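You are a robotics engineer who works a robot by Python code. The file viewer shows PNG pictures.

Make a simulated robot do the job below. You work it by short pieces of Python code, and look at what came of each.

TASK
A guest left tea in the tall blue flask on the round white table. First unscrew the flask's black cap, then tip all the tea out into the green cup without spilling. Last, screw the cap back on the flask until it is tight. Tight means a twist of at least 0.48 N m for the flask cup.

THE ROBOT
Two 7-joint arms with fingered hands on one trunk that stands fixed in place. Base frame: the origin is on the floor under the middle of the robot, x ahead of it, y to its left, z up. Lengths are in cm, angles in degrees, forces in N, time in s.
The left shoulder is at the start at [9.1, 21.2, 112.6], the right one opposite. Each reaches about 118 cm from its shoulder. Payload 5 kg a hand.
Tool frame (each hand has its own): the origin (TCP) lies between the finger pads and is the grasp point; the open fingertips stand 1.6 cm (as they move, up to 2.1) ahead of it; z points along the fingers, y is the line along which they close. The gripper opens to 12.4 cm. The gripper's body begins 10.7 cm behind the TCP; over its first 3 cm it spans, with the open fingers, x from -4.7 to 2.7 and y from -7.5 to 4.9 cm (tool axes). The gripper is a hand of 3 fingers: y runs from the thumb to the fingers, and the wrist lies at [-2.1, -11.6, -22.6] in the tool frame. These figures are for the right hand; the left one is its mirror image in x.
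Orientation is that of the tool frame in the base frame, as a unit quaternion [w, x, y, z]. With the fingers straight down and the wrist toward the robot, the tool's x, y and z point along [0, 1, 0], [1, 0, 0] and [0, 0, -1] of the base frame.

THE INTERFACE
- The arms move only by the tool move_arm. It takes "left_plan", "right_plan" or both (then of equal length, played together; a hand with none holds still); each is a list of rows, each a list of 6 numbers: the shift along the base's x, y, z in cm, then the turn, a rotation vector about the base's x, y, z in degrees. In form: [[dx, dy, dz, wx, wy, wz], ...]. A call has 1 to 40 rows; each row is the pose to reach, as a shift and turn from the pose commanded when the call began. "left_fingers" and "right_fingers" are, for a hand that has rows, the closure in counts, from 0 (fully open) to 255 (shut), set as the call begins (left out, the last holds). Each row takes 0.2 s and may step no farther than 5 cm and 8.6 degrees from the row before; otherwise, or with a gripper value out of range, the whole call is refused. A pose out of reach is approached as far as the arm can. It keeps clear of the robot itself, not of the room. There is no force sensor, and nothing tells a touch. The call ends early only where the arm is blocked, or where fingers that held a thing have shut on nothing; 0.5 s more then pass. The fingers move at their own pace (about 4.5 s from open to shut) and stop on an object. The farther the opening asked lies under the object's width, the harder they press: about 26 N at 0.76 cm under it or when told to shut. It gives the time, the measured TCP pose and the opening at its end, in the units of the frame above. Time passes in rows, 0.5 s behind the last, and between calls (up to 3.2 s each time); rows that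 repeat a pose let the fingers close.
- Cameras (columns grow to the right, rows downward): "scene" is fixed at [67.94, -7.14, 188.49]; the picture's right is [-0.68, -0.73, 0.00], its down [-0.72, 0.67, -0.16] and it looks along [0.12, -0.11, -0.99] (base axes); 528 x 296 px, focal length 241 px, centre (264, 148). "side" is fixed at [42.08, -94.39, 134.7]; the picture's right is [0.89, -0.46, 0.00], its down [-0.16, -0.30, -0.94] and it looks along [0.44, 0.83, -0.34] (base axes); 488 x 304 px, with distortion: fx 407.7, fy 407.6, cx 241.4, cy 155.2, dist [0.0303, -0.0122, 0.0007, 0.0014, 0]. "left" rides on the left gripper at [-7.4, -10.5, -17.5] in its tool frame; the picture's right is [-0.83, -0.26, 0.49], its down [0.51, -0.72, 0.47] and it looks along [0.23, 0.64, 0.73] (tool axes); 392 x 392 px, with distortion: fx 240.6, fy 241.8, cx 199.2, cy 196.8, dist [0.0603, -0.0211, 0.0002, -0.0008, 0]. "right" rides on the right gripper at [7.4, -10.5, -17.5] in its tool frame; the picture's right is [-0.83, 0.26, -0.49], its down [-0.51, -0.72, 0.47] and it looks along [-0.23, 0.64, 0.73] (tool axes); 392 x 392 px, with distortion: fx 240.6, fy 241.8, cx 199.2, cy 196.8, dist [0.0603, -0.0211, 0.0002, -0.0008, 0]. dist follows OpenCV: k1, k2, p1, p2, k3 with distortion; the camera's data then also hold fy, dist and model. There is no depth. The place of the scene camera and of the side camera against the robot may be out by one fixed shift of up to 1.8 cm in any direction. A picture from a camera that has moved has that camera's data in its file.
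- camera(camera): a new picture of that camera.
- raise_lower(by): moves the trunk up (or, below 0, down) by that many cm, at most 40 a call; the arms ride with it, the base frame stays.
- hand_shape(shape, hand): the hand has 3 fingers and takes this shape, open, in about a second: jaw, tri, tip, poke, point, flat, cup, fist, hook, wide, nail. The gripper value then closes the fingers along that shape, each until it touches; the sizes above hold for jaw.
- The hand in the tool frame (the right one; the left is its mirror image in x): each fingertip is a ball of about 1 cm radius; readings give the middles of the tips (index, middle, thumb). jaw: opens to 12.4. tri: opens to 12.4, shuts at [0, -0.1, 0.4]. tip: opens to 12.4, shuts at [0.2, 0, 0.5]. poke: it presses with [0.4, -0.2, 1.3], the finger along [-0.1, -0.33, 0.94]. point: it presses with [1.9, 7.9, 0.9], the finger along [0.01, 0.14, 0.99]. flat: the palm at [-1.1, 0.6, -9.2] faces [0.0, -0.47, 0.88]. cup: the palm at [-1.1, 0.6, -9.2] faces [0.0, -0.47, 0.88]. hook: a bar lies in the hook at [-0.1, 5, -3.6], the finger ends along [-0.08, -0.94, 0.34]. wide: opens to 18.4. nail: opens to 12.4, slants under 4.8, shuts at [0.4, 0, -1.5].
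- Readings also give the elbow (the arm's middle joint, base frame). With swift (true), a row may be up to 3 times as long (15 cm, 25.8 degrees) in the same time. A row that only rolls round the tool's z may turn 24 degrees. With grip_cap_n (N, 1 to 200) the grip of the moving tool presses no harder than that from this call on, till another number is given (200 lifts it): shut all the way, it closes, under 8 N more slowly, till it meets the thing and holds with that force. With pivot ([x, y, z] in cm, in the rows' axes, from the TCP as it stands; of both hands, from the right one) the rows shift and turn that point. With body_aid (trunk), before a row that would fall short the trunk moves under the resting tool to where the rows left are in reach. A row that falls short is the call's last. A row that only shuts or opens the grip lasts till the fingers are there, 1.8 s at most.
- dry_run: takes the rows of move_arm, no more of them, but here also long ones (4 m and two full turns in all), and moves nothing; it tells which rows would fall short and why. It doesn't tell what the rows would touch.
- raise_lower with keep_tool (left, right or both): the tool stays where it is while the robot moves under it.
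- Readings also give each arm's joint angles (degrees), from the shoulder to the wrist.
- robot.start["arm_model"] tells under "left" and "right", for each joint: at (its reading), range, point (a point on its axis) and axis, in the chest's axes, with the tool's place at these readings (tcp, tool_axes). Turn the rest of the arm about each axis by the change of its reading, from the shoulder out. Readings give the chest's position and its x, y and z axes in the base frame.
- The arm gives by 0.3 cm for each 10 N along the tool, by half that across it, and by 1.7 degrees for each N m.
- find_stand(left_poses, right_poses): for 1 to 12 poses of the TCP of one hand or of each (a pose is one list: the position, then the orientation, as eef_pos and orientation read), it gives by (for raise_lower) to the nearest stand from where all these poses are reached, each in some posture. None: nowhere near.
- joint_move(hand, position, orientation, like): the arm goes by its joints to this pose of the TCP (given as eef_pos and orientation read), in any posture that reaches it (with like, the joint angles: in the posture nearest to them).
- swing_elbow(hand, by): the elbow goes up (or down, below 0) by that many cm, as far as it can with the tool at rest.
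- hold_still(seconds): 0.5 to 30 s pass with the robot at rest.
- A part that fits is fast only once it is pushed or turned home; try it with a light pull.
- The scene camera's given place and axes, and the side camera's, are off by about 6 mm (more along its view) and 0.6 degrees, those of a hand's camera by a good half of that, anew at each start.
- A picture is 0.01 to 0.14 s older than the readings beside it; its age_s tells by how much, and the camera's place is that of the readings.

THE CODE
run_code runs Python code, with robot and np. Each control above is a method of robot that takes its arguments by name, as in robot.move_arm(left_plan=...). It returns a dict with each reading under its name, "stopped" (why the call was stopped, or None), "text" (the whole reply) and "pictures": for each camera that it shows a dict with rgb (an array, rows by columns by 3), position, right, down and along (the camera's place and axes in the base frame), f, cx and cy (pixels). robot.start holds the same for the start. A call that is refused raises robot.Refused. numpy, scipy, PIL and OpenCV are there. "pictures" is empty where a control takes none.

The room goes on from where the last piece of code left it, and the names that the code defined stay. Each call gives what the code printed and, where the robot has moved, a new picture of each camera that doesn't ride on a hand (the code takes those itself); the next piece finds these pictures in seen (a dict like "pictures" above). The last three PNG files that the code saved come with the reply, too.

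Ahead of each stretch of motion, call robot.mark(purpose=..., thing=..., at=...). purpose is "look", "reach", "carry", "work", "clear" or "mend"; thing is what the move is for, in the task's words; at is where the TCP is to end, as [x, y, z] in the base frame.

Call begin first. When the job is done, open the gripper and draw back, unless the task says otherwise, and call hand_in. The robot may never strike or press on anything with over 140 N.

Request:
begin()

```text
The code runs in /workdir/runs/start0.
time_s: 0.0
left_eef_pos: [63.96, 20.18, 119.4]
left_orientation: [-0.001, 0.707, 0.707, 0.0]
left_width: 12.35
left_shape: jaw
left_fingertips: [[-0.93, 7.11, 0.41], [1.6, 7.11, 0.54], [0.03, -7.21, 0.21]]
left_joint angles: [134.6, 54.5, -61.4, 120.1, 80.0, -103.0, 60.7]
left_elbow: [39.12, 58.27, 120.0]
right_eef_pos: [67.38, -44.22, 113.69]
right_orientation: [0.0, 0.708, 0.707, 0.0]
right_width: 12.38
right_shape: jaw
right_fingertips: [[0.89, 7.04, 0.45], [-1.57, 7.17, 0.56], [0.12, -7.19, 0.19]]
right_joint angles: [24.8, 113.1, 23.6, 111.1, 96.9, -61.4, 33.0]
right_elbow: [15.86, -64.84, 131.84]
trunk travel left (down, up): [-31.7, 24.6]
chest position: [7.38, 0.08, 113.77]
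chest axes: [[0.8275, 0.0002, -0.5615], [-0.0002, 1.0, 0.0], [0.5615, 0.0001, 0.8275]]
at 0 s; pictures: scene, side
```

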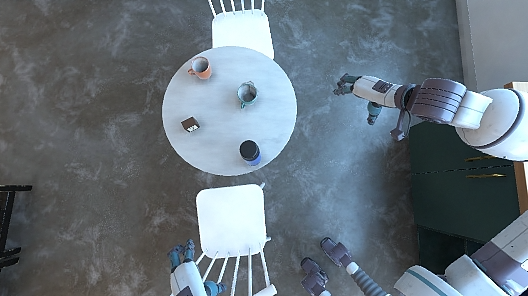

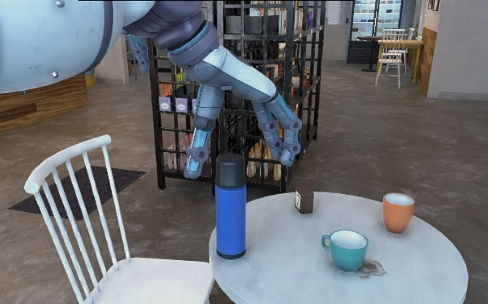

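```python
import json, cv2
from PIL import Image
S=robot.start
print(S.keys())
for k,v in S.items():
    if k not in('pictures','text'): print(k,v)
for k,p in S['pictures'].items(): print(k,{a:b for a,b in p.items() if a!='rgb'})
def save(p,name,s=3,crop=None):
    im=p['rgb'] if isinstance(p,dict) else p
    if crop: im=im[crop[1]:crop[3],crop[0]:crop[2]]
    Image.fromarray(cv2.resize(np.ascontiguousarray(im).astype(np.uint8),None,fx=s,fy=s,interpolation=cv2.INTER_CUBIC)).save(name)
P={}
for c in ['scene','side','left','right']:
    r=robot.camera(camera=c); P[c]=r['pictures'][c]
    print(c,{a:b for a,b in P[c].items() if a!='rgb'})
save(P['scene'],'a.png',6,(150,30,310,190)); save(P['side'],'b.png',4,(190,130,488,304))
save(np.hstack([P['left']['rgb'],P['right']['rgb']]),'c.png',2)
```

```text
dict_keys(['stopped', 'text', 'time_s', 'left_eef_pos', 'left_orientation', 'left_width', 'left_shape', 'left_fingertips', 'left_joint angles', 'left_elbow', 'right_eef_pos', 'right_orientation', 'right_width', 'right_shape', 'right_fingertips', 'right_joint angles', 'right_elbow', 'trunk travel left (down, up)', 'chest position', 'chest axes', 'pictures', 'arm_model'])
stopped None
time_s 0.0
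left_eef_pos [63.96, 20.18, 119.4]
left_orientation [-0.001, 0.707, 0.707, 0.0]
left_width 12.35
left_shape jaw
left_fingertips [[-0.93, 7.11, 0.41], [1.6, 7.11, 0.54], [0.03, -7.21, 0.21]]
left_joint angles [134.6, 54.5, -61.4, 120.1, 80.0, -103.0, 60.7]
left_elbow [39.12, 58.27, 120.0]
right_eef_pos [67.38, -44.22, 113.69]
right_orientation [0.0, 0.708, 0.707, 0.0]
right_width 12.38
right_shape jaw
right_fingertips [[0.89, 7.04, 0.45], [-1.57, 7.17, 0.56], [0.12, -7.19, 0.19]]
right_joint angles [24.8, 113.1, 23.6, 111.1, 96.9, -61.4, 33.0]
right_elbow [15.86, -64.84, 131.84]
trunk travel left (down, up) [-31.7, 24.6]
chest position [7.38, 0.08, 113.77]
chest axes [[0.8275, 0.0002, -0.5615], [-0.0002, 1.0, 0.0], [0.5615, 0.0001, 0.8275]]
arm_model {'left': {'at': [134.64, 54.49, -61.43, 120.12, 79.97, -102.96, 60.69], 'range': [[-66.0, 170.0], [-23.0, 147.0], [-147.0, 147.0], [2.0, 144.0], [-164.0, 164.0], [-115.0, 115.0], [-172.0, 172.0]], 'point': [[2.0, 12.79, 0.0], [2.0, 21.17, 0.0], [7.93, 32.85, 5.86], [22.39, 58.28, 22.55], [23.17, 47.88, 32.74], [21.43, 22.37, 48.48], [26.63, 22.37, 46.7]], 'axis': [[0.0, -1.0, 0.0], [-0.7026, 0.0, 0.7116], [-0.4133, -0.814, -0.4082], [0.8941, -0.2778, -0.3514], [0.058, 0.8497, -0.524], [-0.2816, -0.4896, -0.8252], [-0.9464, -0.0001, 0.3231]], 'slides': [False, False, False, False, False, False, False], 'tcp': [43.67, 20.23, 36.32], 'tool_axes': [[-0.0001, 1.0, -0.0001], [0.8275, 0.0002, 0.5614], [0.5614, 0.0, -0.8275]]}, 'right': {'at': [24.8, 113.1, 23.62, 111.11, 96.9, -61.38, 32.97], 'range': [[-66.0, 170.0], [-23.0, 147.0], [-147.0, 147.0], [2.0, 144.0], [-164.0, 164.0], [-115.0, 115.0], [-172.0, 172.0]], 'point': [[2.0, -12.8, 0.0], [2.0, -21.17, 0.0], [-0.36, -34.37, 5.11], [-3.44, -64.61, 19.62], [6.64, -60.74, 29.41],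 [27.39, -46.38, 45.69], [32.6, -46.38, 43.92]], 'axis': [[0.0, -1.0, 0.0], [-0.9077, 0.0, -0.4195], [-0.1646, -0.9198, 0.3562], [-0.7173, 0.3595, 0.5969], [0.6909, 0.478, 0.5424], [0.1758, -0.8388, 0.5152], [0.9465, 0.0002, -0.3227]], 'slides': [False, False, False, False, False, False, False], 'tcp': [49.64, -44.25, 33.54], 'tool_axes': [[-0.0002, 1.0, -0.0001], [0.8273, 0.0003, 0.5617], [0.5617, 0.0, -0.8273]]}}
scene {'position': array([ 67.94,  -7.14, 188.49]), 'right': array([-0.6799, -0.7333,  0.    ]), 'down': array([-0.7238,  0.6711, -0.1602]), 'along': array([ 0.1175, -0.1089, -0.9871]), 'f': 240.8, 'cx': 264.0, 'cy': 148.0, 'age_s': 0.018}
right {'position': array([ 56.91, -36.98, 131.11]), 'right': array([ 0.2624, -0.8296,  0.4928]), 'down': array([-0.7213, -0.5079, -0.4709]), 'along': array([ 0.641 , -0.2318, -0.7317]), 'f': 240.6, 'cx': 199.2, 'cy': 196.8, 'fy': 241.8, 'dist': array([ 0.0603, -0.0211,  0.0002, -0.0008,  0.    ]), 'model': 'radial', 'age_s': 0.031}
left {'position': array([ 53.5 ,  12.91, 136.74]), 'right': array([-0.261 , -0.83  , -0.4928]), 'down': array([-0.7212,  0.507 , -0.4719]), 'along': array([ 0.6416,  0.2323, -0.731 ]), 'f': 240.6, 'cx': 199.2, 'cy': 196.8, 'fy': 241.8, 'dist': array([ 0.0603, -0.0211,  0.0002, -0.0008,  0.    ]), 'model': 'radial', 'age_s': 0.047}
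side {'position': array([ 42.08, -94.39, 134.7 ]), 'right': array([ 0.886 , -0.4636,  0.    ]), 'down': array([-0.1574, -0.3008, -0.9406]), 'along': array([ 0.4361,  0.8334, -0.3395]), 'f': 407.7, 'cx': 241.4, 'cy': 155.2, 'fy': 407.6, 'dist': array([ 0.0303, -0.0122,  0.0007,  0.0014,  0.    ]), 'model': 'radial', 'age_s': 0.016}
scene {'position': array([ 67.94,  -7.14, 188.49]), 'right': array([-0.6799, -0.7333,  0.    ]), 'down': array([-0.7238,  0.6711, -0.1602]), 'along': array([ 0.1175, -0.1089, -0.9871]), 'f': 240.8, 'cx': 264.0, 'cy': 148.0, 'age_s': 0.018}
side {'position': array([ 42.08, -94.39, 134.7 ]), 'right': array([ 0.886 , -0.4636,  0.    ]), 'down': array([-0.1574, -0.3008, -0.9406]), 'along': array([ 0.4361,  0.8334, -0.3395]), 'f': 407.7, 'cx': 241.4, 'cy': 155.2, 'fy': 407.6, 'dist': array([ 0.0303, -0.0122,  0.0007,  0.0014,  0.    ]), 'model': 'radial', 'age_s': 0.016}
left {'position': array([ 53.5 ,  12.91, 136.74]), 'right': array([-0.261 , -0.83  , -0.4928]), 'down': array([-0.7212,  0.507 , -0.4719]), 'along': array([ 0.6416,  0.2323, -0.731 ]), 'f': 240.6, 'cx': 199.2, 'cy': 196.8, 'fy': 241.8, 'dist': array([ 0.0603, -0.0211,  0.0002, -0.0008,  0.    ]), 'model': 'radial', 'age_s': 0.047}
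right {'position': array([ 56.91, -36.98, 131.11]), 'right': array([ 0.2624, -0.8296,  0.4928]), 'down': array([-0.7213, -0.5079, -0.4709]), 'along': array([ 0.641 , -0.2318, -0.7317]), 'f': 240.6, 'cx': 199.2, 'cy': 196.8, 'fy': 241.8, 'dist': array([ 0.0603, -0.0211,  0.0002, -0.0008,  0.    ]), 'model': 'radial', 'age_s': 0.031}
at 0 s; pictures: a.png, b.png, c.png
```

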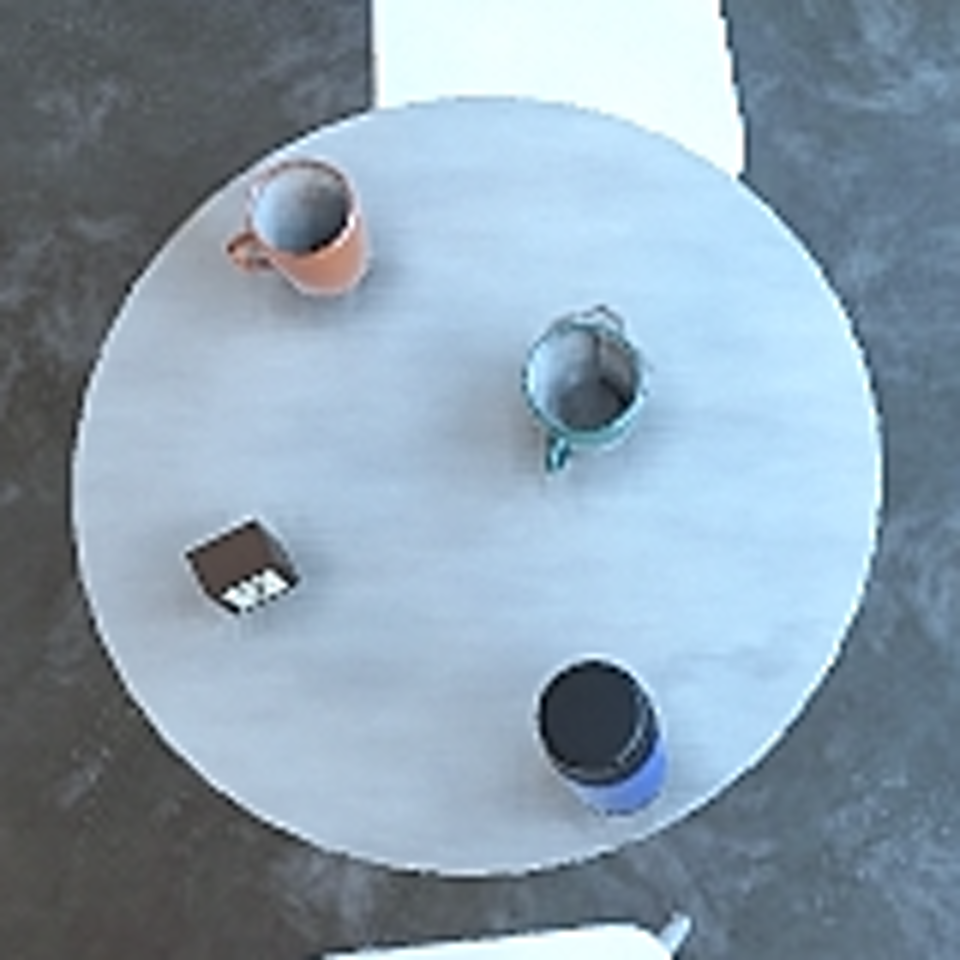

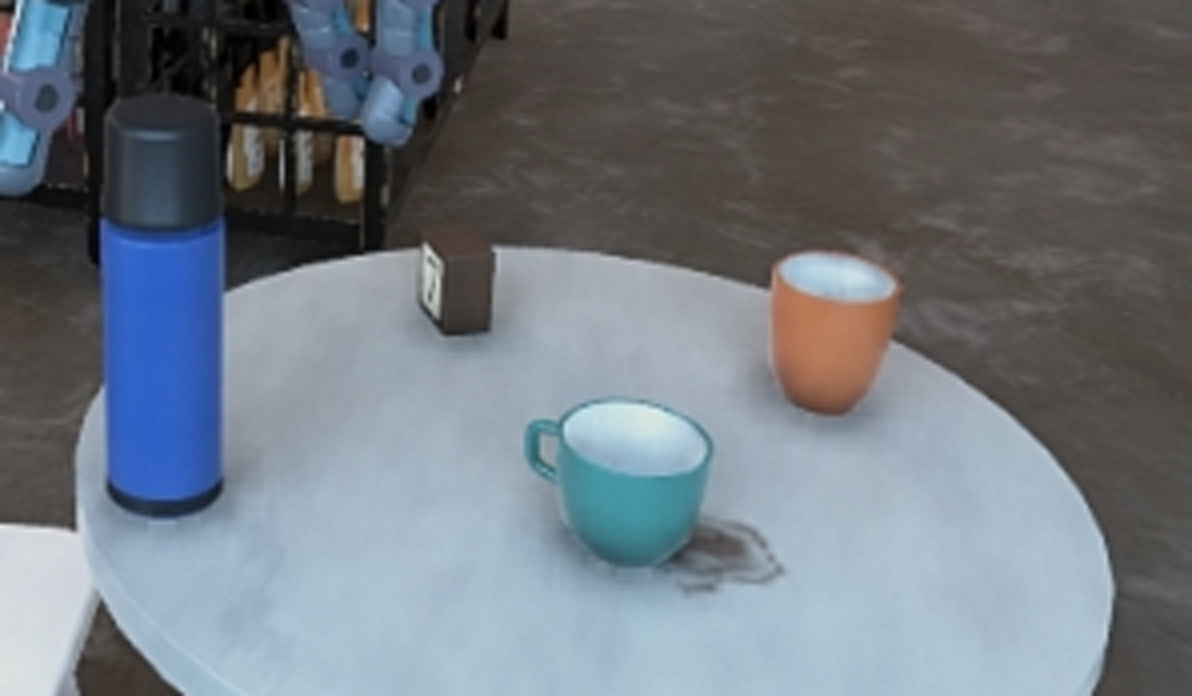

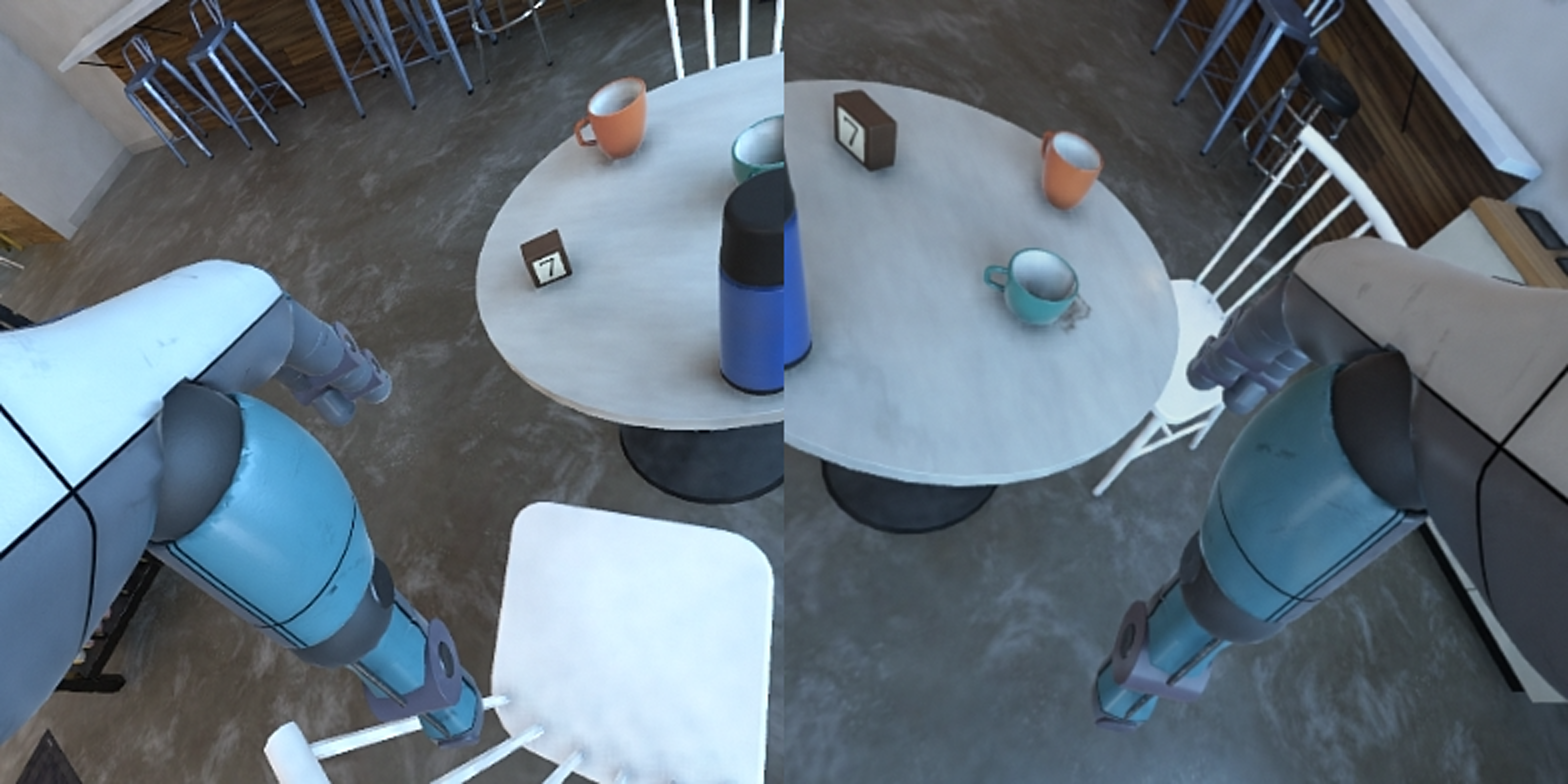

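```python
from scipy.spatial.transform import Rotation as Rot
from scipy.optimize import least_squares
def Kd(p):
    return np.array([[p['f'],0,p['cx']],[0,p.get('fy',p['f']),p['cy']],[0,0,1.]]), np.array(p.get('dist',np.zeros(5)),float)
def Rc(p): return np.array([p['right'],p['down'],p['along']],float)
def ray(p,uv):
    K,d=Kd(p); n=cv2.undistortPoints(np.array([[uv]],float),K,d)[0,0]
    v=Rc(p).T@np.array([n[0],n[1],1]); return np.array(p['position'],float),v/np.linalg.norm(v)
def proj(p,X):
    K,d=Kd(p); X=np.atleast_2d(np.array(X,float)); c=(X-p['position'])@Rc(p).T
    return cv2.projectPoints(c,np.zeros(3),np.zeros(3),K,d)[0][:,0]
def tri(obs):
    A=np.zeros((3,3));b=np.zeros(3);rs=[]
    for p,uv in obs:
        o,v=ray(p,uv);M=np.eye(3)-np.outer(v,v);A+=M;b+=M@o;rs.append((o,v))
    X=np.linalg.solve(A,b)
    return X.round(2),[round(np.linalg.norm(np.cross(X-o,v)),2) for o,v in rs]
def onz(p,uv,z):
    o,v=ray(p,uv);return (o+v*(z-o[2])/v[2]).round(2)
sc=lambda x,y:(150+(x+.5)/6-.5,30+(y+.5)/6-.5)
sd=lambda x,y:(190+(x+.5)/4-.5,130+(y+.5)/4-.5)
lf=lambda x,y:((x+.5)/2-.5,(y+.5)/2-.5)
rt=lambda x,y:((x-784+.5)/2-.5,(y+.5)/2-.5)
print('cap top',tri([(P['scene'],sc(594,715)),(P['side'],sd(161,112))]))
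print('cup rim',tri([(P['scene'],sc(584,377)),(P['side'],sd(636,437)),(P['right'],rt(1043,275))]))
print('orange rim',tri([(P['scene'],sc(302,208)),(P['side'],sd(836,276)),(P['right'],rt(1076,150)),(P['left'],lf(617,97))]))
print('box top',tri([(P['scene'],sc(226,552)),(P['side'],sd(457,241)),(P['right'],rt(865,108)),(P['left'],lf(541,243))]))
for z in (72,74,76,78):
    pts=np.array([onz(P['scene'],sc(*q),z) for q in [(72,490),(480,96),(883,480),(470,877),(195,210),(760,200),(200,780),(760,755)]])
    A=np.c_[2*pts[:,:2],np.ones(len(pts))];s=np.linalg.lstsq(A,(pts[:,:2]**2).sum(1),rcond=None)[0]
    pts=np.array([onz(P['side'],sd(*q),z) for q in [(77,470),(230,290),(520,246),(760,289),(1000,410),(1114,590)]])
    A=np.c_[2*pts[:,:2],np.ones(len(pts))];s2=np.linalg.lstsq(A,(pts[:,:2]**2).sum(1),rcond=None)[0]
    print(z,s[:2],np.sqrt(s[2]+s[0]**2+s[1]**2),s2[:2],np.sqrt(s2[2]+s2[0]**2+s2[1]**2))
save(P['side'],'a.png',8,(195,145,275,270))
save(P['side'],'b.png',3)
save(P['scene'],'c.png',3)
```

```text
cap top (array([ 81.93, -12.41, 101.21]), [np.float64(0.04), np.float64(0.04)])
cup rim (array([104.86, -29.78,  82.36]), [np.float64(1.01), np.float64(0.38), np.float64(1.27)])
orange rim (array([129.47, -22.35,  84.23]), [np.float64(1.25), np.float64(0.2), np.float64(0.94), np.float64(0.59)])
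box top (array([113.33,  -0.34,  81.5 ]), [np.float64(1.18), np.float64(0.29), np.float64(0.8), np.float64(0.55)])
72 [108.90038189 -21.0762548 ] 34.04613336186948 [111.01715822 -16.5829346 ] 34.26479859914093
74 [108.19573799 -20.83650682] 33.460875546337896 [108.81615812 -19.06773733] 33.174041550961334
76 [107.49111077 -20.59456068] 32.87542695620672 [106.61778258 -21.5478034 ] 32.07728280472044
78 [106.78923166 -20.35715433] 32.29203203654206 [104.42069974 -24.03100565] 30.984945912109335
at 0 s; pictures: a.png, b.png, c.png
```

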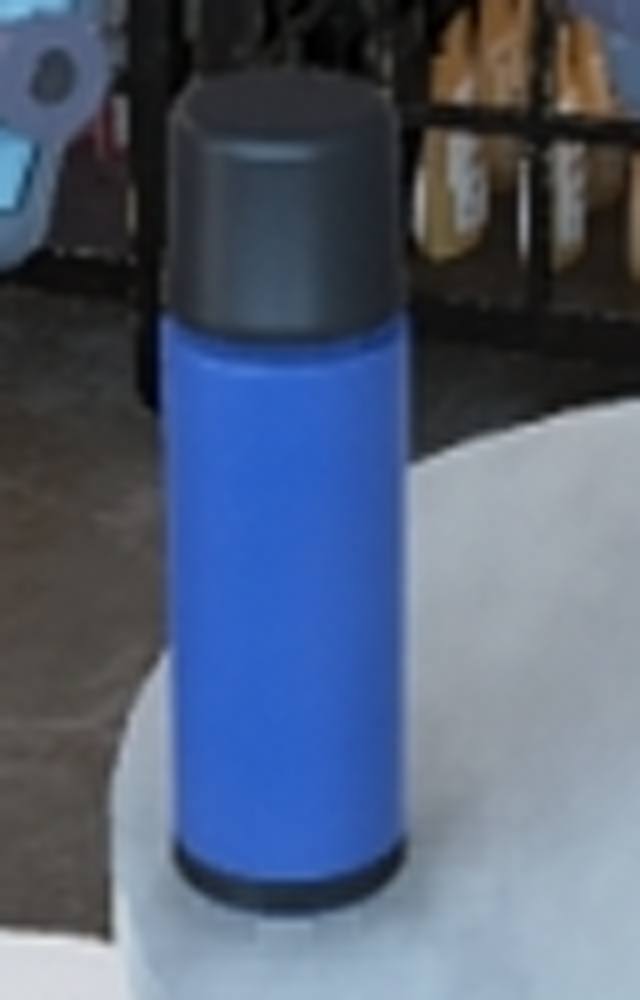

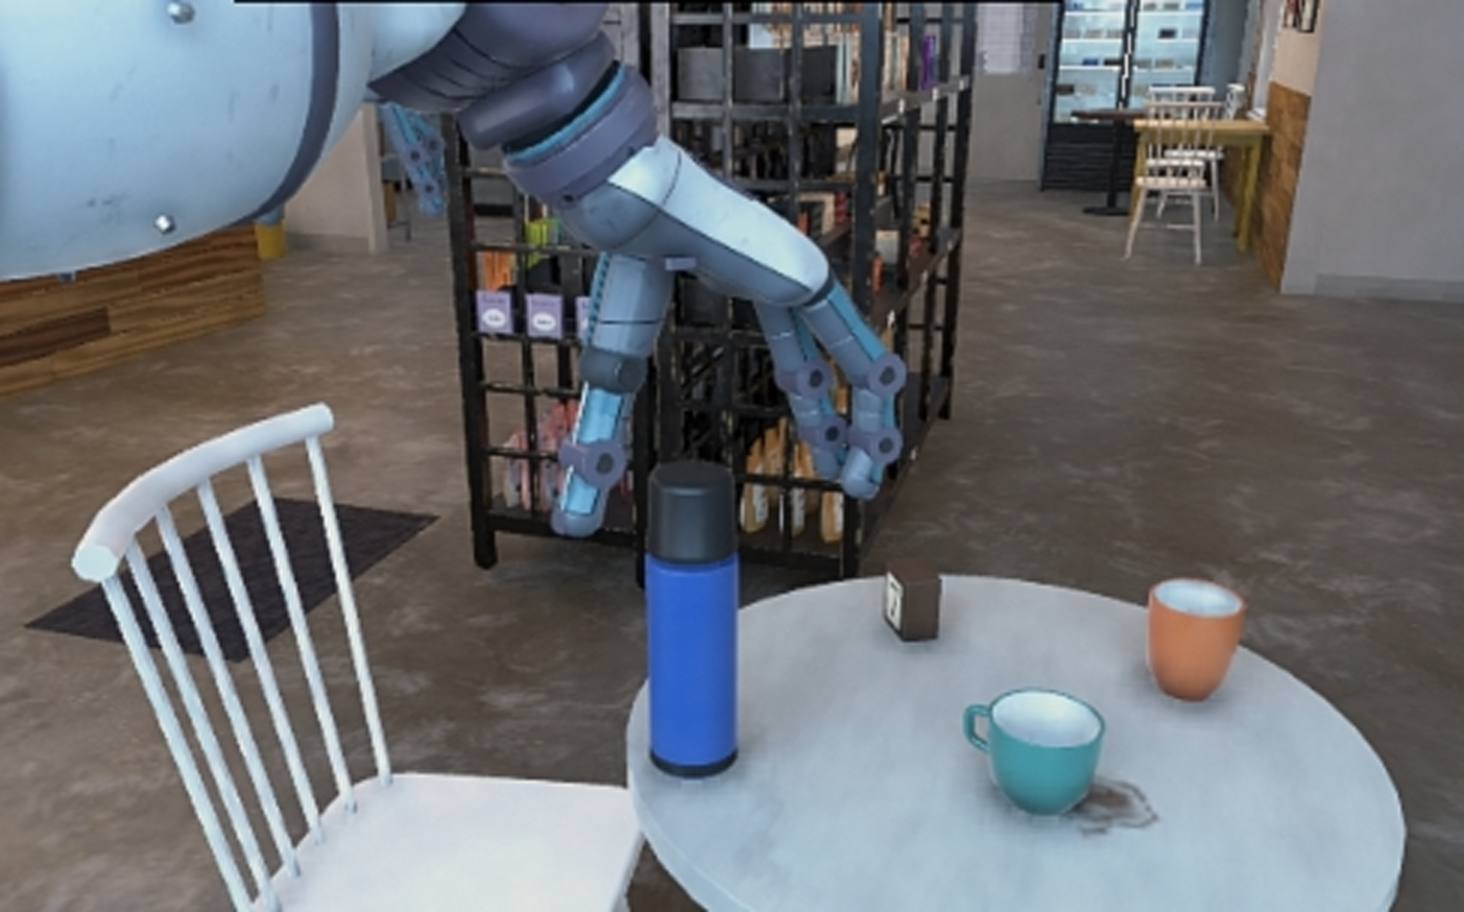

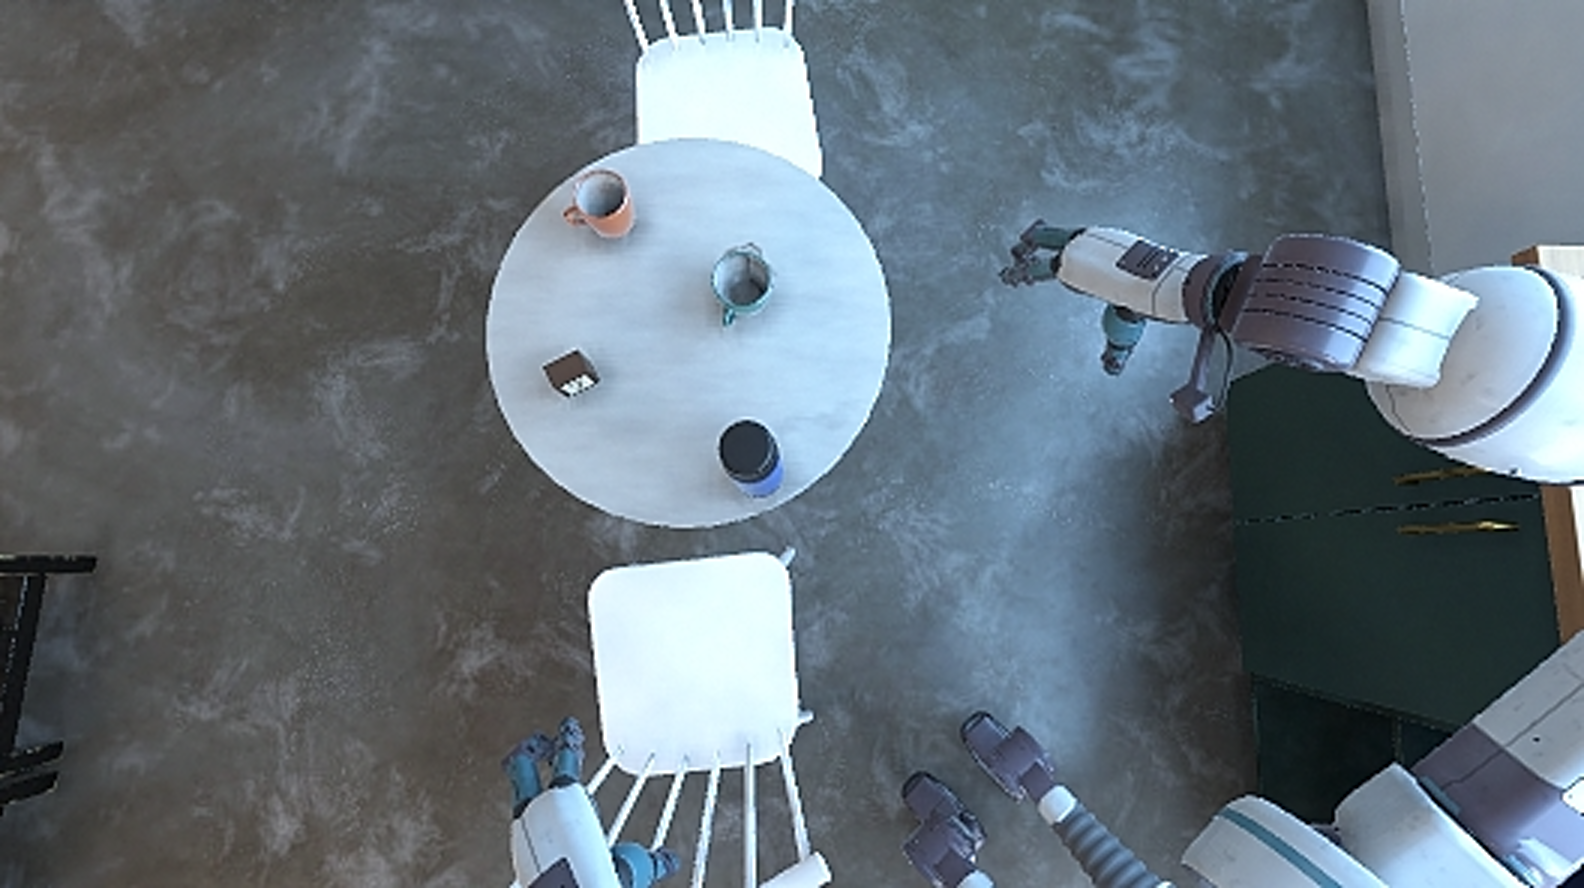

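```python
s3=lambda x,y:((x+.5)/3-.5,(y+.5)/3-.5)
print('chair back near end',tri([(P['scene'],s3(822,868)),(P['side'],s3(93,562)),(P['left'],lf(280,737))]))
for z in (85,90): print('far end',onz(P['side'],s3(325,415),z))
print('cab floor',onz(P['scene'],s3(1232,385),0),onz(P['scene'],s3(1252,675),8))
for z in (80,90,100): print('cab top',onz(P['scene'],s3(1515,250),z),onz(P['scene'],s3(1572,635),z))
def pose(r,h):
    q=r[h+'_orientation'];return np.array(r[h+'_eef_pos'],float),Rot.from_quat([q[1],q[2],q[3],q[0]])
def quat(R):
    q=R.as_quat();return [float(q[3]),float(q[0]),float(q[1]),float(q[2])]
def draw(p,name,s,crop,curves=(),pts=(),gamma=1):
    im=p['rgb'].astype(np.uint8)
    if crop is None: crop=(0,0,im.shape[1],im.shape[0])
    im=im[crop[1]:crop[3],crop[0]:crop[2]]
    im=(255*(im/255.)**gamma).astype(np.uint8)
    im=cv2.resize(np.ascontiguousarray(im),None,fx=s,fy=s,interpolation=cv2.INTER_CUBIC)
    f=lambda X:((proj(p,X)-crop[:2]+.5)*s-.5)
    for c in curves:
        for u in f(c):
            if np.all(np.abs(u)<1e4): cv2.circle(im,(int(round(u[0])),int(round(u[1]))),1,(255,255,0),-1)
    for X in pts:
        u=f(X)[0]
        if np.all(np.abs(u)<1e4): cv2.circle(im,(int(round(u[0])),int(round(u[1]))),3,(255,0,0),-1)
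    if name: Image.fromarray(im).save(name)
    return im
def circ(c,r,n=48):
    t=np.linspace(0,2*np.pi,n,endpoint=False);return np.c_[c[0]+r*np.cos(t),c[1]+r*np.sin(t),np.full(n,c[2])]
def tips(r,h):
    p,R=pose(r,h);return p+R.apply(r[h+'_fingertips'])
T=list(tips(S,'right'))+list(tips(S,'left'))
a=draw(P['side'],None,6,(170,100,320,200),pts=T); b=draw(P['scene'],None,6,(300,50,450,150),pts=T); c=draw(P['scene'],None,6,(130,196,280,296),pts=T); d=draw(P['side'],None,6,(70,0,220,100),pts=T)
Image.fromarray(np.vstack([np.hstack([a,b]),np.hstack([c,d])])).save('a.png')
draw(P['left'],'b.png',6,(222,20,392,220));draw(P['right'],'c.png',6,(0,30,210,250));
```

```text
chair back near end (array([ 46.23,  19.17, 103.81]), [np.float64(7.75), np.float64(14.8), np.float64(20.25)])
far end [67.5  70.96 85.  ]
far end [64.94 54.33 90.  ]
cab floor [  22.35 -125.26    0.  ] [-26.81 -69.93   8.  ]
cab top [  25.8  -124.72   80.  ] [-17.02 -83.37  80.  ]
cab top [  29.68 -113.88   90.  ] [ -9.19 -76.34  90.  ]
cab top [  33.57 -103.04  100.  ] [ -1.36 -69.31 100.  ]
at 0 s; pictures: a.png, b.png, c.png
```

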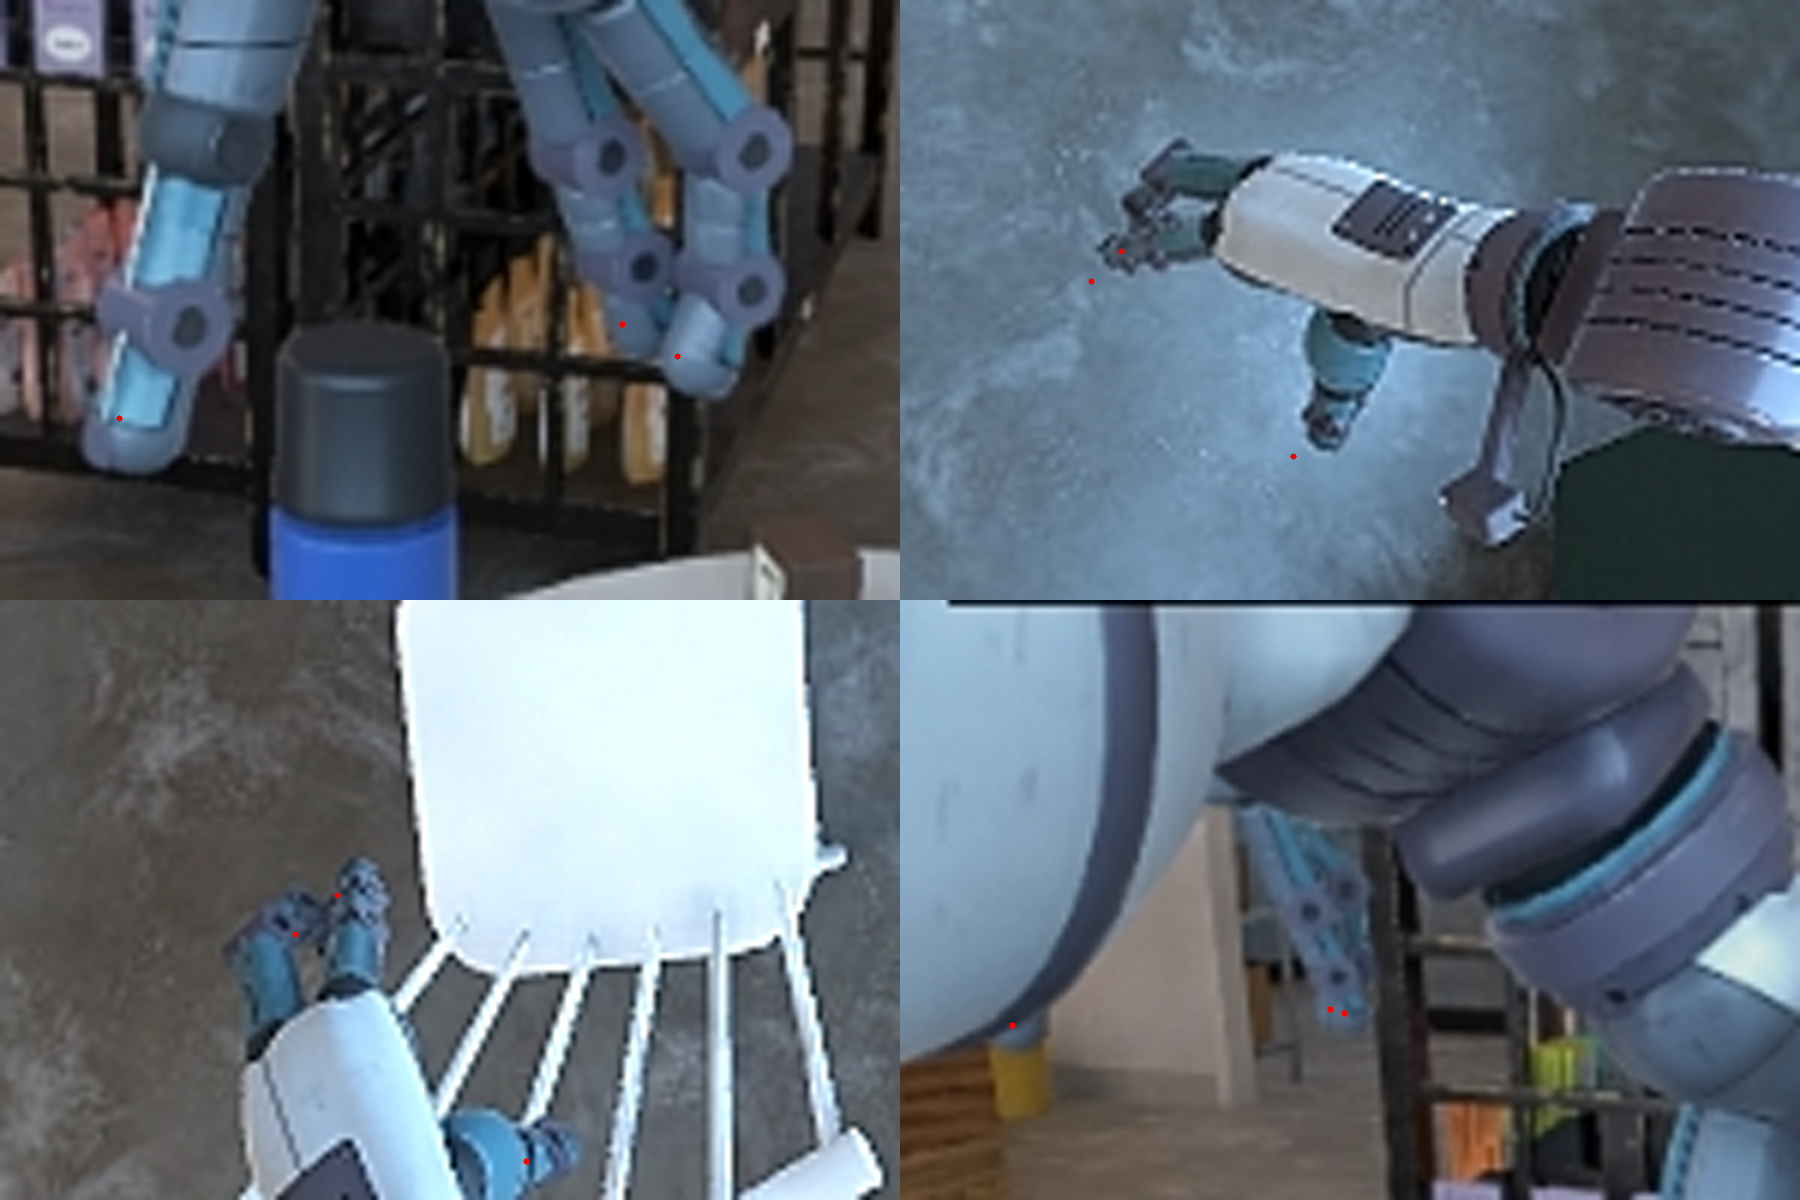

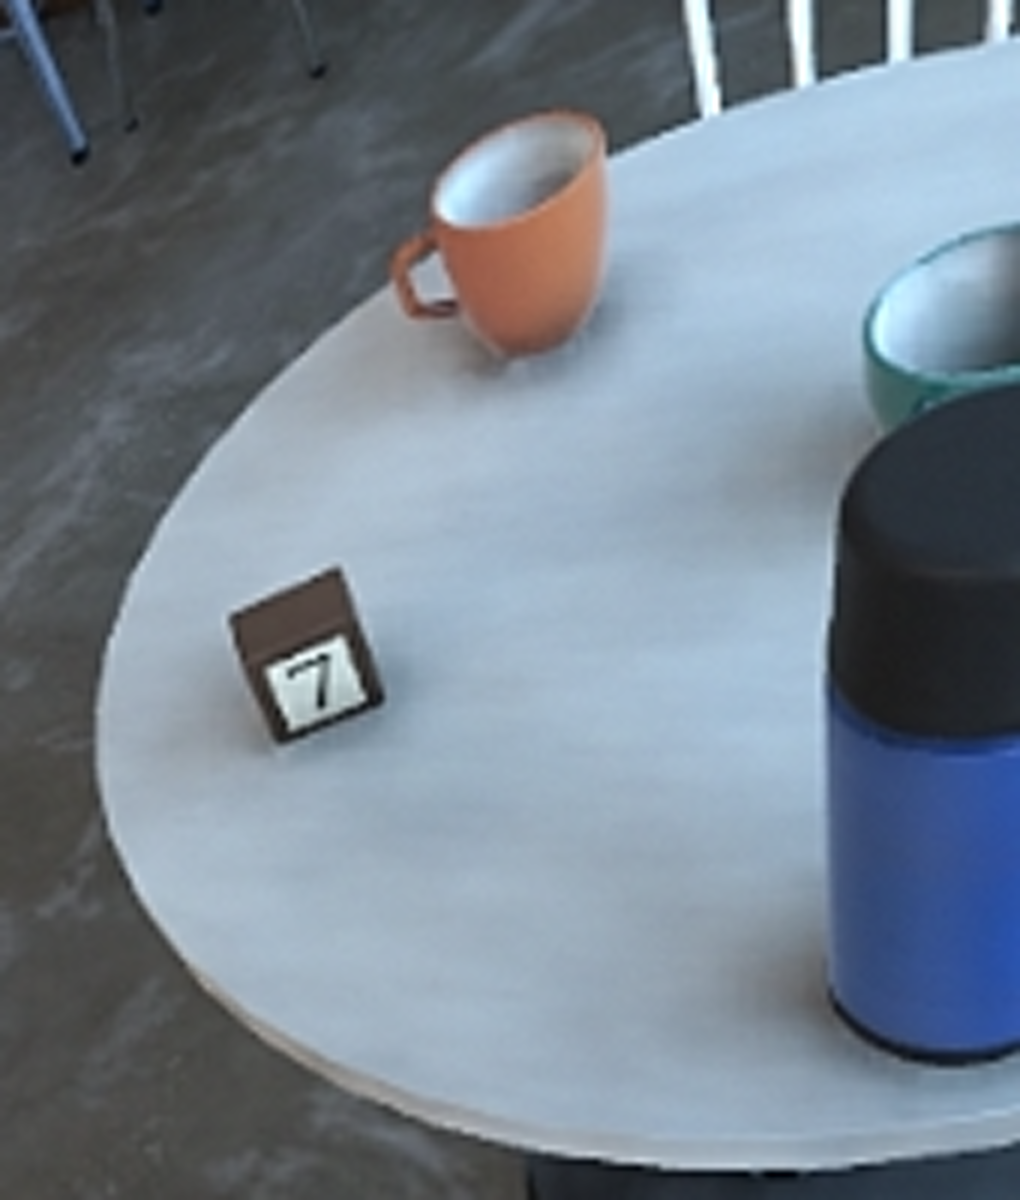

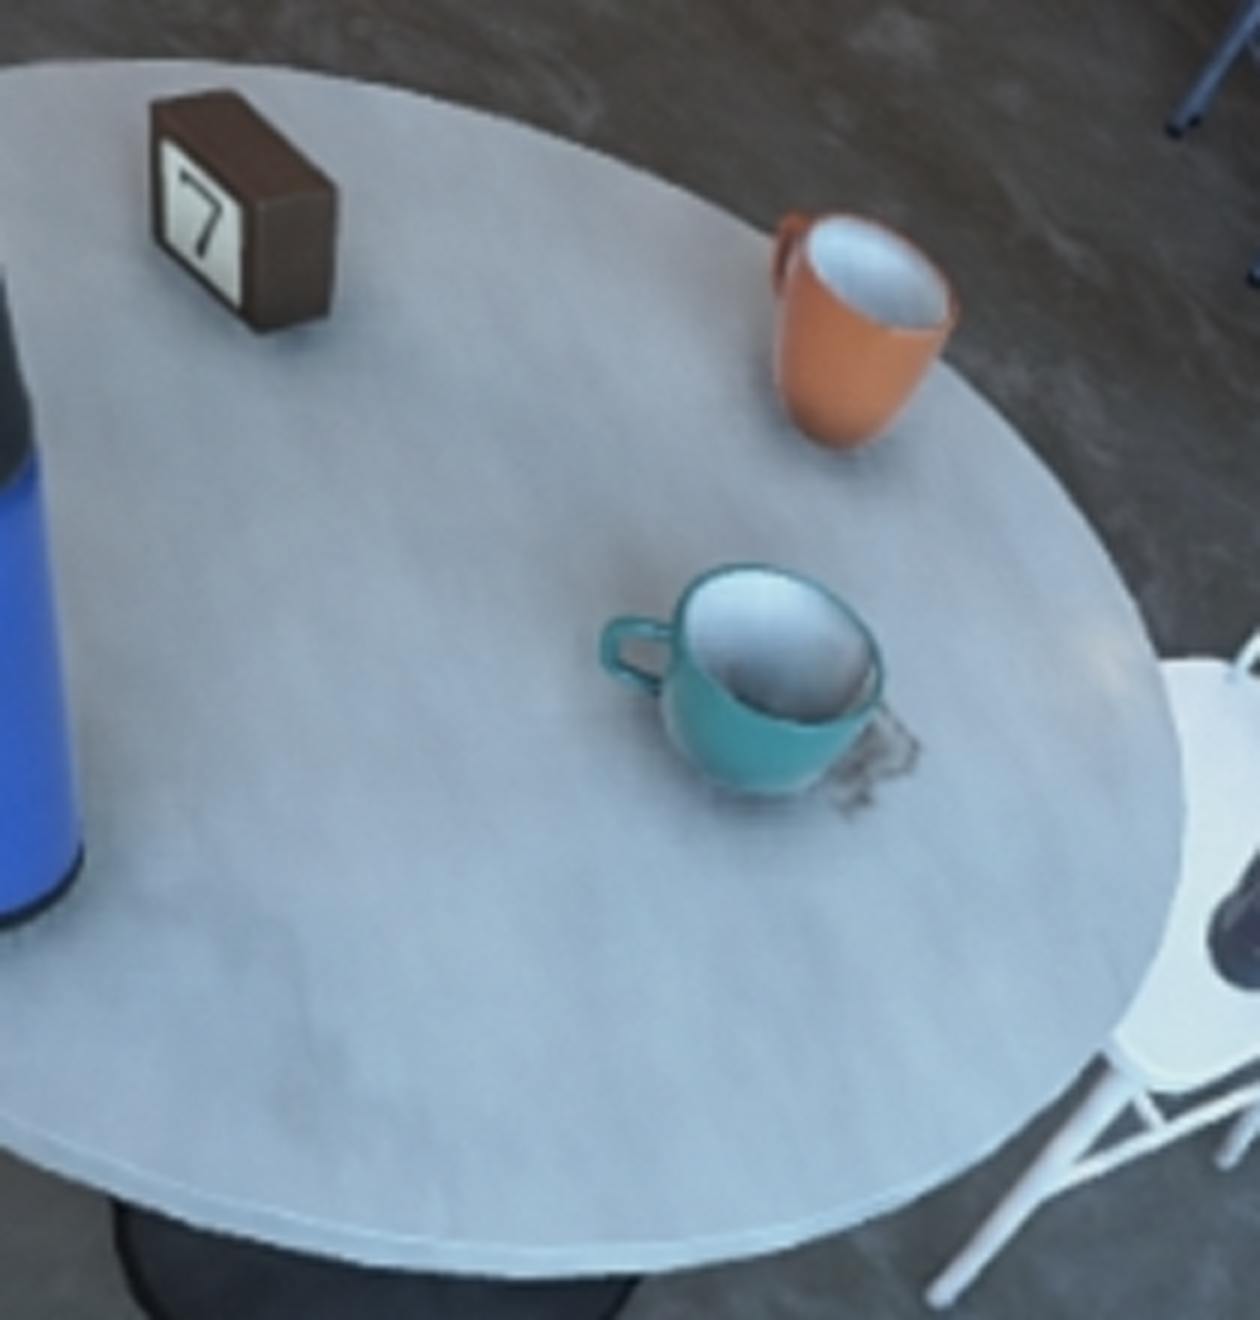

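```python
def Z(x0,y0,s): return lambda x,y:(x0+(x+.5)/s-.5,y0+(y+.5)/s-.5)
L6=Z(222,20,6);R6=Z(0,30,6);S8=Z(195,145,8)
OBS=[]
def add(cam,p,kind,key,f,pts,sig=0.6):
    for q in pts:
        uv=f(*q);K,d=Kd(p);n=cv2.undistortPoints(np.array([[uv]],float),K,d)[0,0]
        v=np.array([n[0],n[1],1]);OBS.append((cam,np.array(p['position'],float),Rc(p),v/np.linalg.norm(v),kind,key,sig/p['f']))
add('scene',P['scene'],'circ','table',sc,[(72,490),(480,96),(883,480),(470,877)])
add('side',P['side'],'circ','table',sd,[(77,470),(230,290),(520,246),(760,287),(1114,590)])
add('left',P['left'],'circ','table',L6,[(96,730),(128,580),(380,290),(700,120),(900,62),(760,1135)])
add('right',P['right'],'circ','table',R6,[(150,59),(400,90),(760,228),(1160,660),(1184,820),(1110,1030),(560,1243)])
add('scene',P['scene'],'circ','cup',sc,[(525,378),(644,378),(584,436),(584,319)])
add('side',P['side'],'circ','cup',sd,[(559,430),(712,447),(625,399),(645,477)])
add('left',P['left'],'circ','cup',L6,[(868,335),(915,265),(1000,230),(940,378),(1000,370)])
add('right',P['right'],'circ','cup',R6,[(680,620),(750,566),(880,680),(815,724),(725,692),(845,605)])
add('scene',P['scene'],'circ','or',sc,[(248,208),(355,208),(300,160),(303,256)])
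add('side',P['side'],'circ','or',sd,[(772,270),(902,284),(825,251),(848,304)])
add('left',P['left'],'circ','or',L6,[(432,208),(603,135),(560,112),(470,232)])
add('right',P['right'],'circ','or',R6,[(802,245),(840,213),(955,305),(915,334)])
add('side',P['side'],'cyl','body',S8,[(162,340),(412,340),(168,600),(410,600),(174,830),(407,830)],.4)
add('left',P['left'],'cyl','body',L6,[(826,700),(826,850),(828,970)],.4)
add('right',P['right'],'cyl','body',R6,[(41,480),(60,650),(81,830)],.4)
add('scene',P['scene'],'circ','base',sc,[(620,815),(668,765)],1)
add('side',P['side'],'circ','base',S8,[(290,914),(215,898),(370,895)],.5)
add('left',P['left'],'circ','base',L6,[(950,1064),(870,1040),(1010,1058)],.5)
add('right',P['right'],'circ','base',R6,[(10,926),(60,897)],.5)
add('side',P['side'],'circ','capb',S8,[(290,345),(200,333),(375,331),(168,305),(405,305)],.5)
add('left',P['left'],'circ','capb',L6,[(970,740),(880,720),(1010,738)],.5)
add('scene',P['scene'],'circ','capt',sc,[(538,715),(594,659),(650,715),(594,771)],.7)
add('side',P['side'],'circ','capt',S8,[(285,70),(285,150),(178,110),(392,110)],.7)
add('left',P['left'],'circ','capt',L6,[(845,500),(900,424),(1000,385),(950,570)],.8)
add('right',P['right'],'pt','b1',R6,[(258,335)]);add('left',P['left'],'pt','b1',L6,[(385,703)]);add('side',P['side'],'pt','b1',sd,[(442,335)]);add('scene',P['scene'],'pt','b1',sc,[(301,583)],1)
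add('right',P['right'],'pt','b2',R6,[(338,186)]);add('left',P['left'],'pt','b2',L6,[(340,566)]);add('side',P['side'],'pt','b2',sd,[(495,252)]);add('scene',P['scene'],'pt','b2',sc,[(254,518)],1)
add('right',P['right'],'pt','b3',R6,[(232,89)]);add('left',P['left'],'pt','b3',L6,[(228,617)]);add('scene',P['scene'],'pt','b3',sc,[(185,555)],1)
tr=tips(S,'right');tl=tips(S,'left')
for X,q in zip(tr,[(640,330),(700,365),(132,435)]): add('side',P['side'],'fix',X,Z(170,100,6),[q],1.5)
add('scene',P['scene'],'fix',tr[2],Z(300,50,6),[(1322-900,432)],1.2);add('scene',P['scene'],'fix',tr[0],Z(300,50,6),[(1117-900,252)],1.2)
add('scene',P['scene'],'fix',tl[0],Z(130,196,6),[(360,880-600)],1.2);add('scene',P['scene'],'fix',tl[2],Z(130,196,6),[(558,1146-600)],1.2)
add('side',P['side'],'fix',tl[0],Z(70,0,6),[(1348-900,1015-600)],1.2)
V0=dict(tx=107,ty=-21,tz=75,tr=33,cx=104.9,cy=-29.8,cz=82.4,cr=4.6,ox=129.5,oy=-22.3,oz=84.2,orr=4.2,fx=82,fy=-12.4,fr=3.7,cbz=95,cbr=3.5,ctz=101,ctr=3.2,
        b1x=110,b1y=-3,b2x=114,b2y=-3,b3x=115,b3y=3,bz=81.5)
CAMS=['scene','side','left','right']
def shapes(V):
    d={'table':(V['tx'],V['ty'],V['tz'],V['tr']),'cup':(V['cx'],V['cy'],V['cz'],V['cr']),'or':(V['ox'],V['oy'],V['oz'],V['orr']),
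     'body':(V['fx'],V['fy'],0,V['fr']),'base':(V['fx'],V['fy'],V['tz'],V['fr']),'capb':(V['fx'],V['fy'],V['cbz'],V['cbr']),'capt':(V['fx'],V['fy'],V['ctz'],V['ctr']),
     'b1':(V['b1x'],V['b1y'],V['tz']),'b2':(V['b2x'],V['b2y'],V['bz']),'b3':(V['b3x'],V['b3y'],V['bz'])}
    return d
def BA():
    global V,CC
    keys=list(V0)
    def unpack(x):
        V=dict(zip(keys,x));c=x[len(keys):];sh=c[24:27]
        return V,{n:(c[6*i:6*i+3],Rot.from_rotvec(np.radians(c[6*i+3:6*i+6])).as_matrix(),sh if i<2 else np.zeros(3)) for i,n in enumerate(CAMS)},c
    def res(x):
        V,CC,c=unpack(x);G=shapes(V);r=[]
        for cam,o,R,v,kind,key,sig in OBS:
            t,dR,sh=CC[cam];o=o+R.T@t+sh;v=R.T@dR@v
            if kind in('pt','fix'):
                X=np.array(G[key]) if kind=='pt' else key;d=X-o;r+=list(np.cross(d/np.linalg.norm(d),v)/sig)
            elif kind=='cyl':
                g=G[key];d=np.array(g[:2])-o[:2];h=np.linalg.norm(v[:2]);u=v[:2]/h
                r.append((abs(d[0]*u[1]-d[1]*u[0])-g[3])/(d@u/h)/sig)
            else:
                g=G[key];s=(g[2]-o[2])/v[2];X=o+s*v;d=X[:2]-g[:2];n=np.linalg.norm(d);u=d/n
                k=np.sqrt(1+(u@v[:2]/v[2])**2);r.append((n-g[3])/k/s/sig)
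        pr=np.r_[[.4,.4,.7,.4,.4,.4]*2,[.22,.22,.35,.22,.22,.22]*2,[.9]*3]
        return np.r_[r,c/pr]
    s=least_squares(res,np.r_[[V0[k] for k in keys],np.zeros(27)],loss='soft_l1',f_scale=1.5)
    V,CC,c=unpack(s.x);sdv=np.sqrt(np.diag(np.linalg.pinv(s.jac.T@s.jac)))
    print({k:(round(float(V[k]),2),round(float(e),2)) for k,e in zip(keys,sdv)});print(c[:24].reshape(4,6).round(2),c[24:].round(2),'rms',np.sqrt(np.mean(s.fun**2)),np.abs(s.fun).max())
BA()
def cor(p,cam):
    t,dR,sh=CC[cam];R=Rc(p);q=dict(p);q['position']=np.array(p['position'])+R.T@t+sh;M=(R.T@dR).T
    q['right'],q['down'],q['along']=M;return q
print('chair',tri([(cor(P['scene'],'scene'),s3(822,868)),(cor(P['side'],'side'),s3(93,562))]),tri([(cor(P['left'],'left'),lf(280,737)),(cor(P['side'],'side'),s3(325,415))]))
```

```text
{'tx': (108.04, 0.31), 'ty': (-18.9, 0.22), 'tz': (75.18, 0.32), 'tr': (32.8, 0.18), 'cx': (105.06, 0.29), 'cy': (-28.8, 0.21), 'cz': (82.17, 0.3), 'cr': (4.43, 0.06), 'ox': (129.27, 0.45), 'oy': (-21.69, 0.24), 'oz': (84.5, 0.33), 'orr': (4.16, 0.08), 'fx': (82.2, 0.17), 'fy': (-10.65, 0.18), 'fr': (3.79, 0.04), 'cbz': (94.67, 0.23), 'cbr': (3.69, 0.11), 'ctz': (100.84, 0.21), 'ctr': (3.3, 0.07), 'b1x': (110.36, 0.34), 'b1y': (-2.07, 0.26), 'b2x': (114.1, 0.38), 'b2y': (-3.04, 0.26), 'b3x': (115.6, 0.42), 'b3y': (2.58, 0.28), 'bz': (81.81, 0.34)}
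[[-0.14  0.19  0.48 -0.1  -0.43  0.21]
 [ 0.04 -0.08 -0.22  0.23 -0.07 -0.14]
 [-0.08 -0.22  0.25  0.13  0.13  0.01]
 [ 0.16  0.11  0.13  0.08 -0.02 -0.17]] [-0.05  0.94 -0.4 ] rms 0.4356228502313114 1.3977286769084882
chair (array([38.56, 17.46, 91.11]), [np.float64(0.01), np.float64(0.01)]) (array([63.87, 50.18, 91.75]), [np.float64(0.04), np.float64(0.04)])
at 0 s; pictures: none, as the robot has not moved
```

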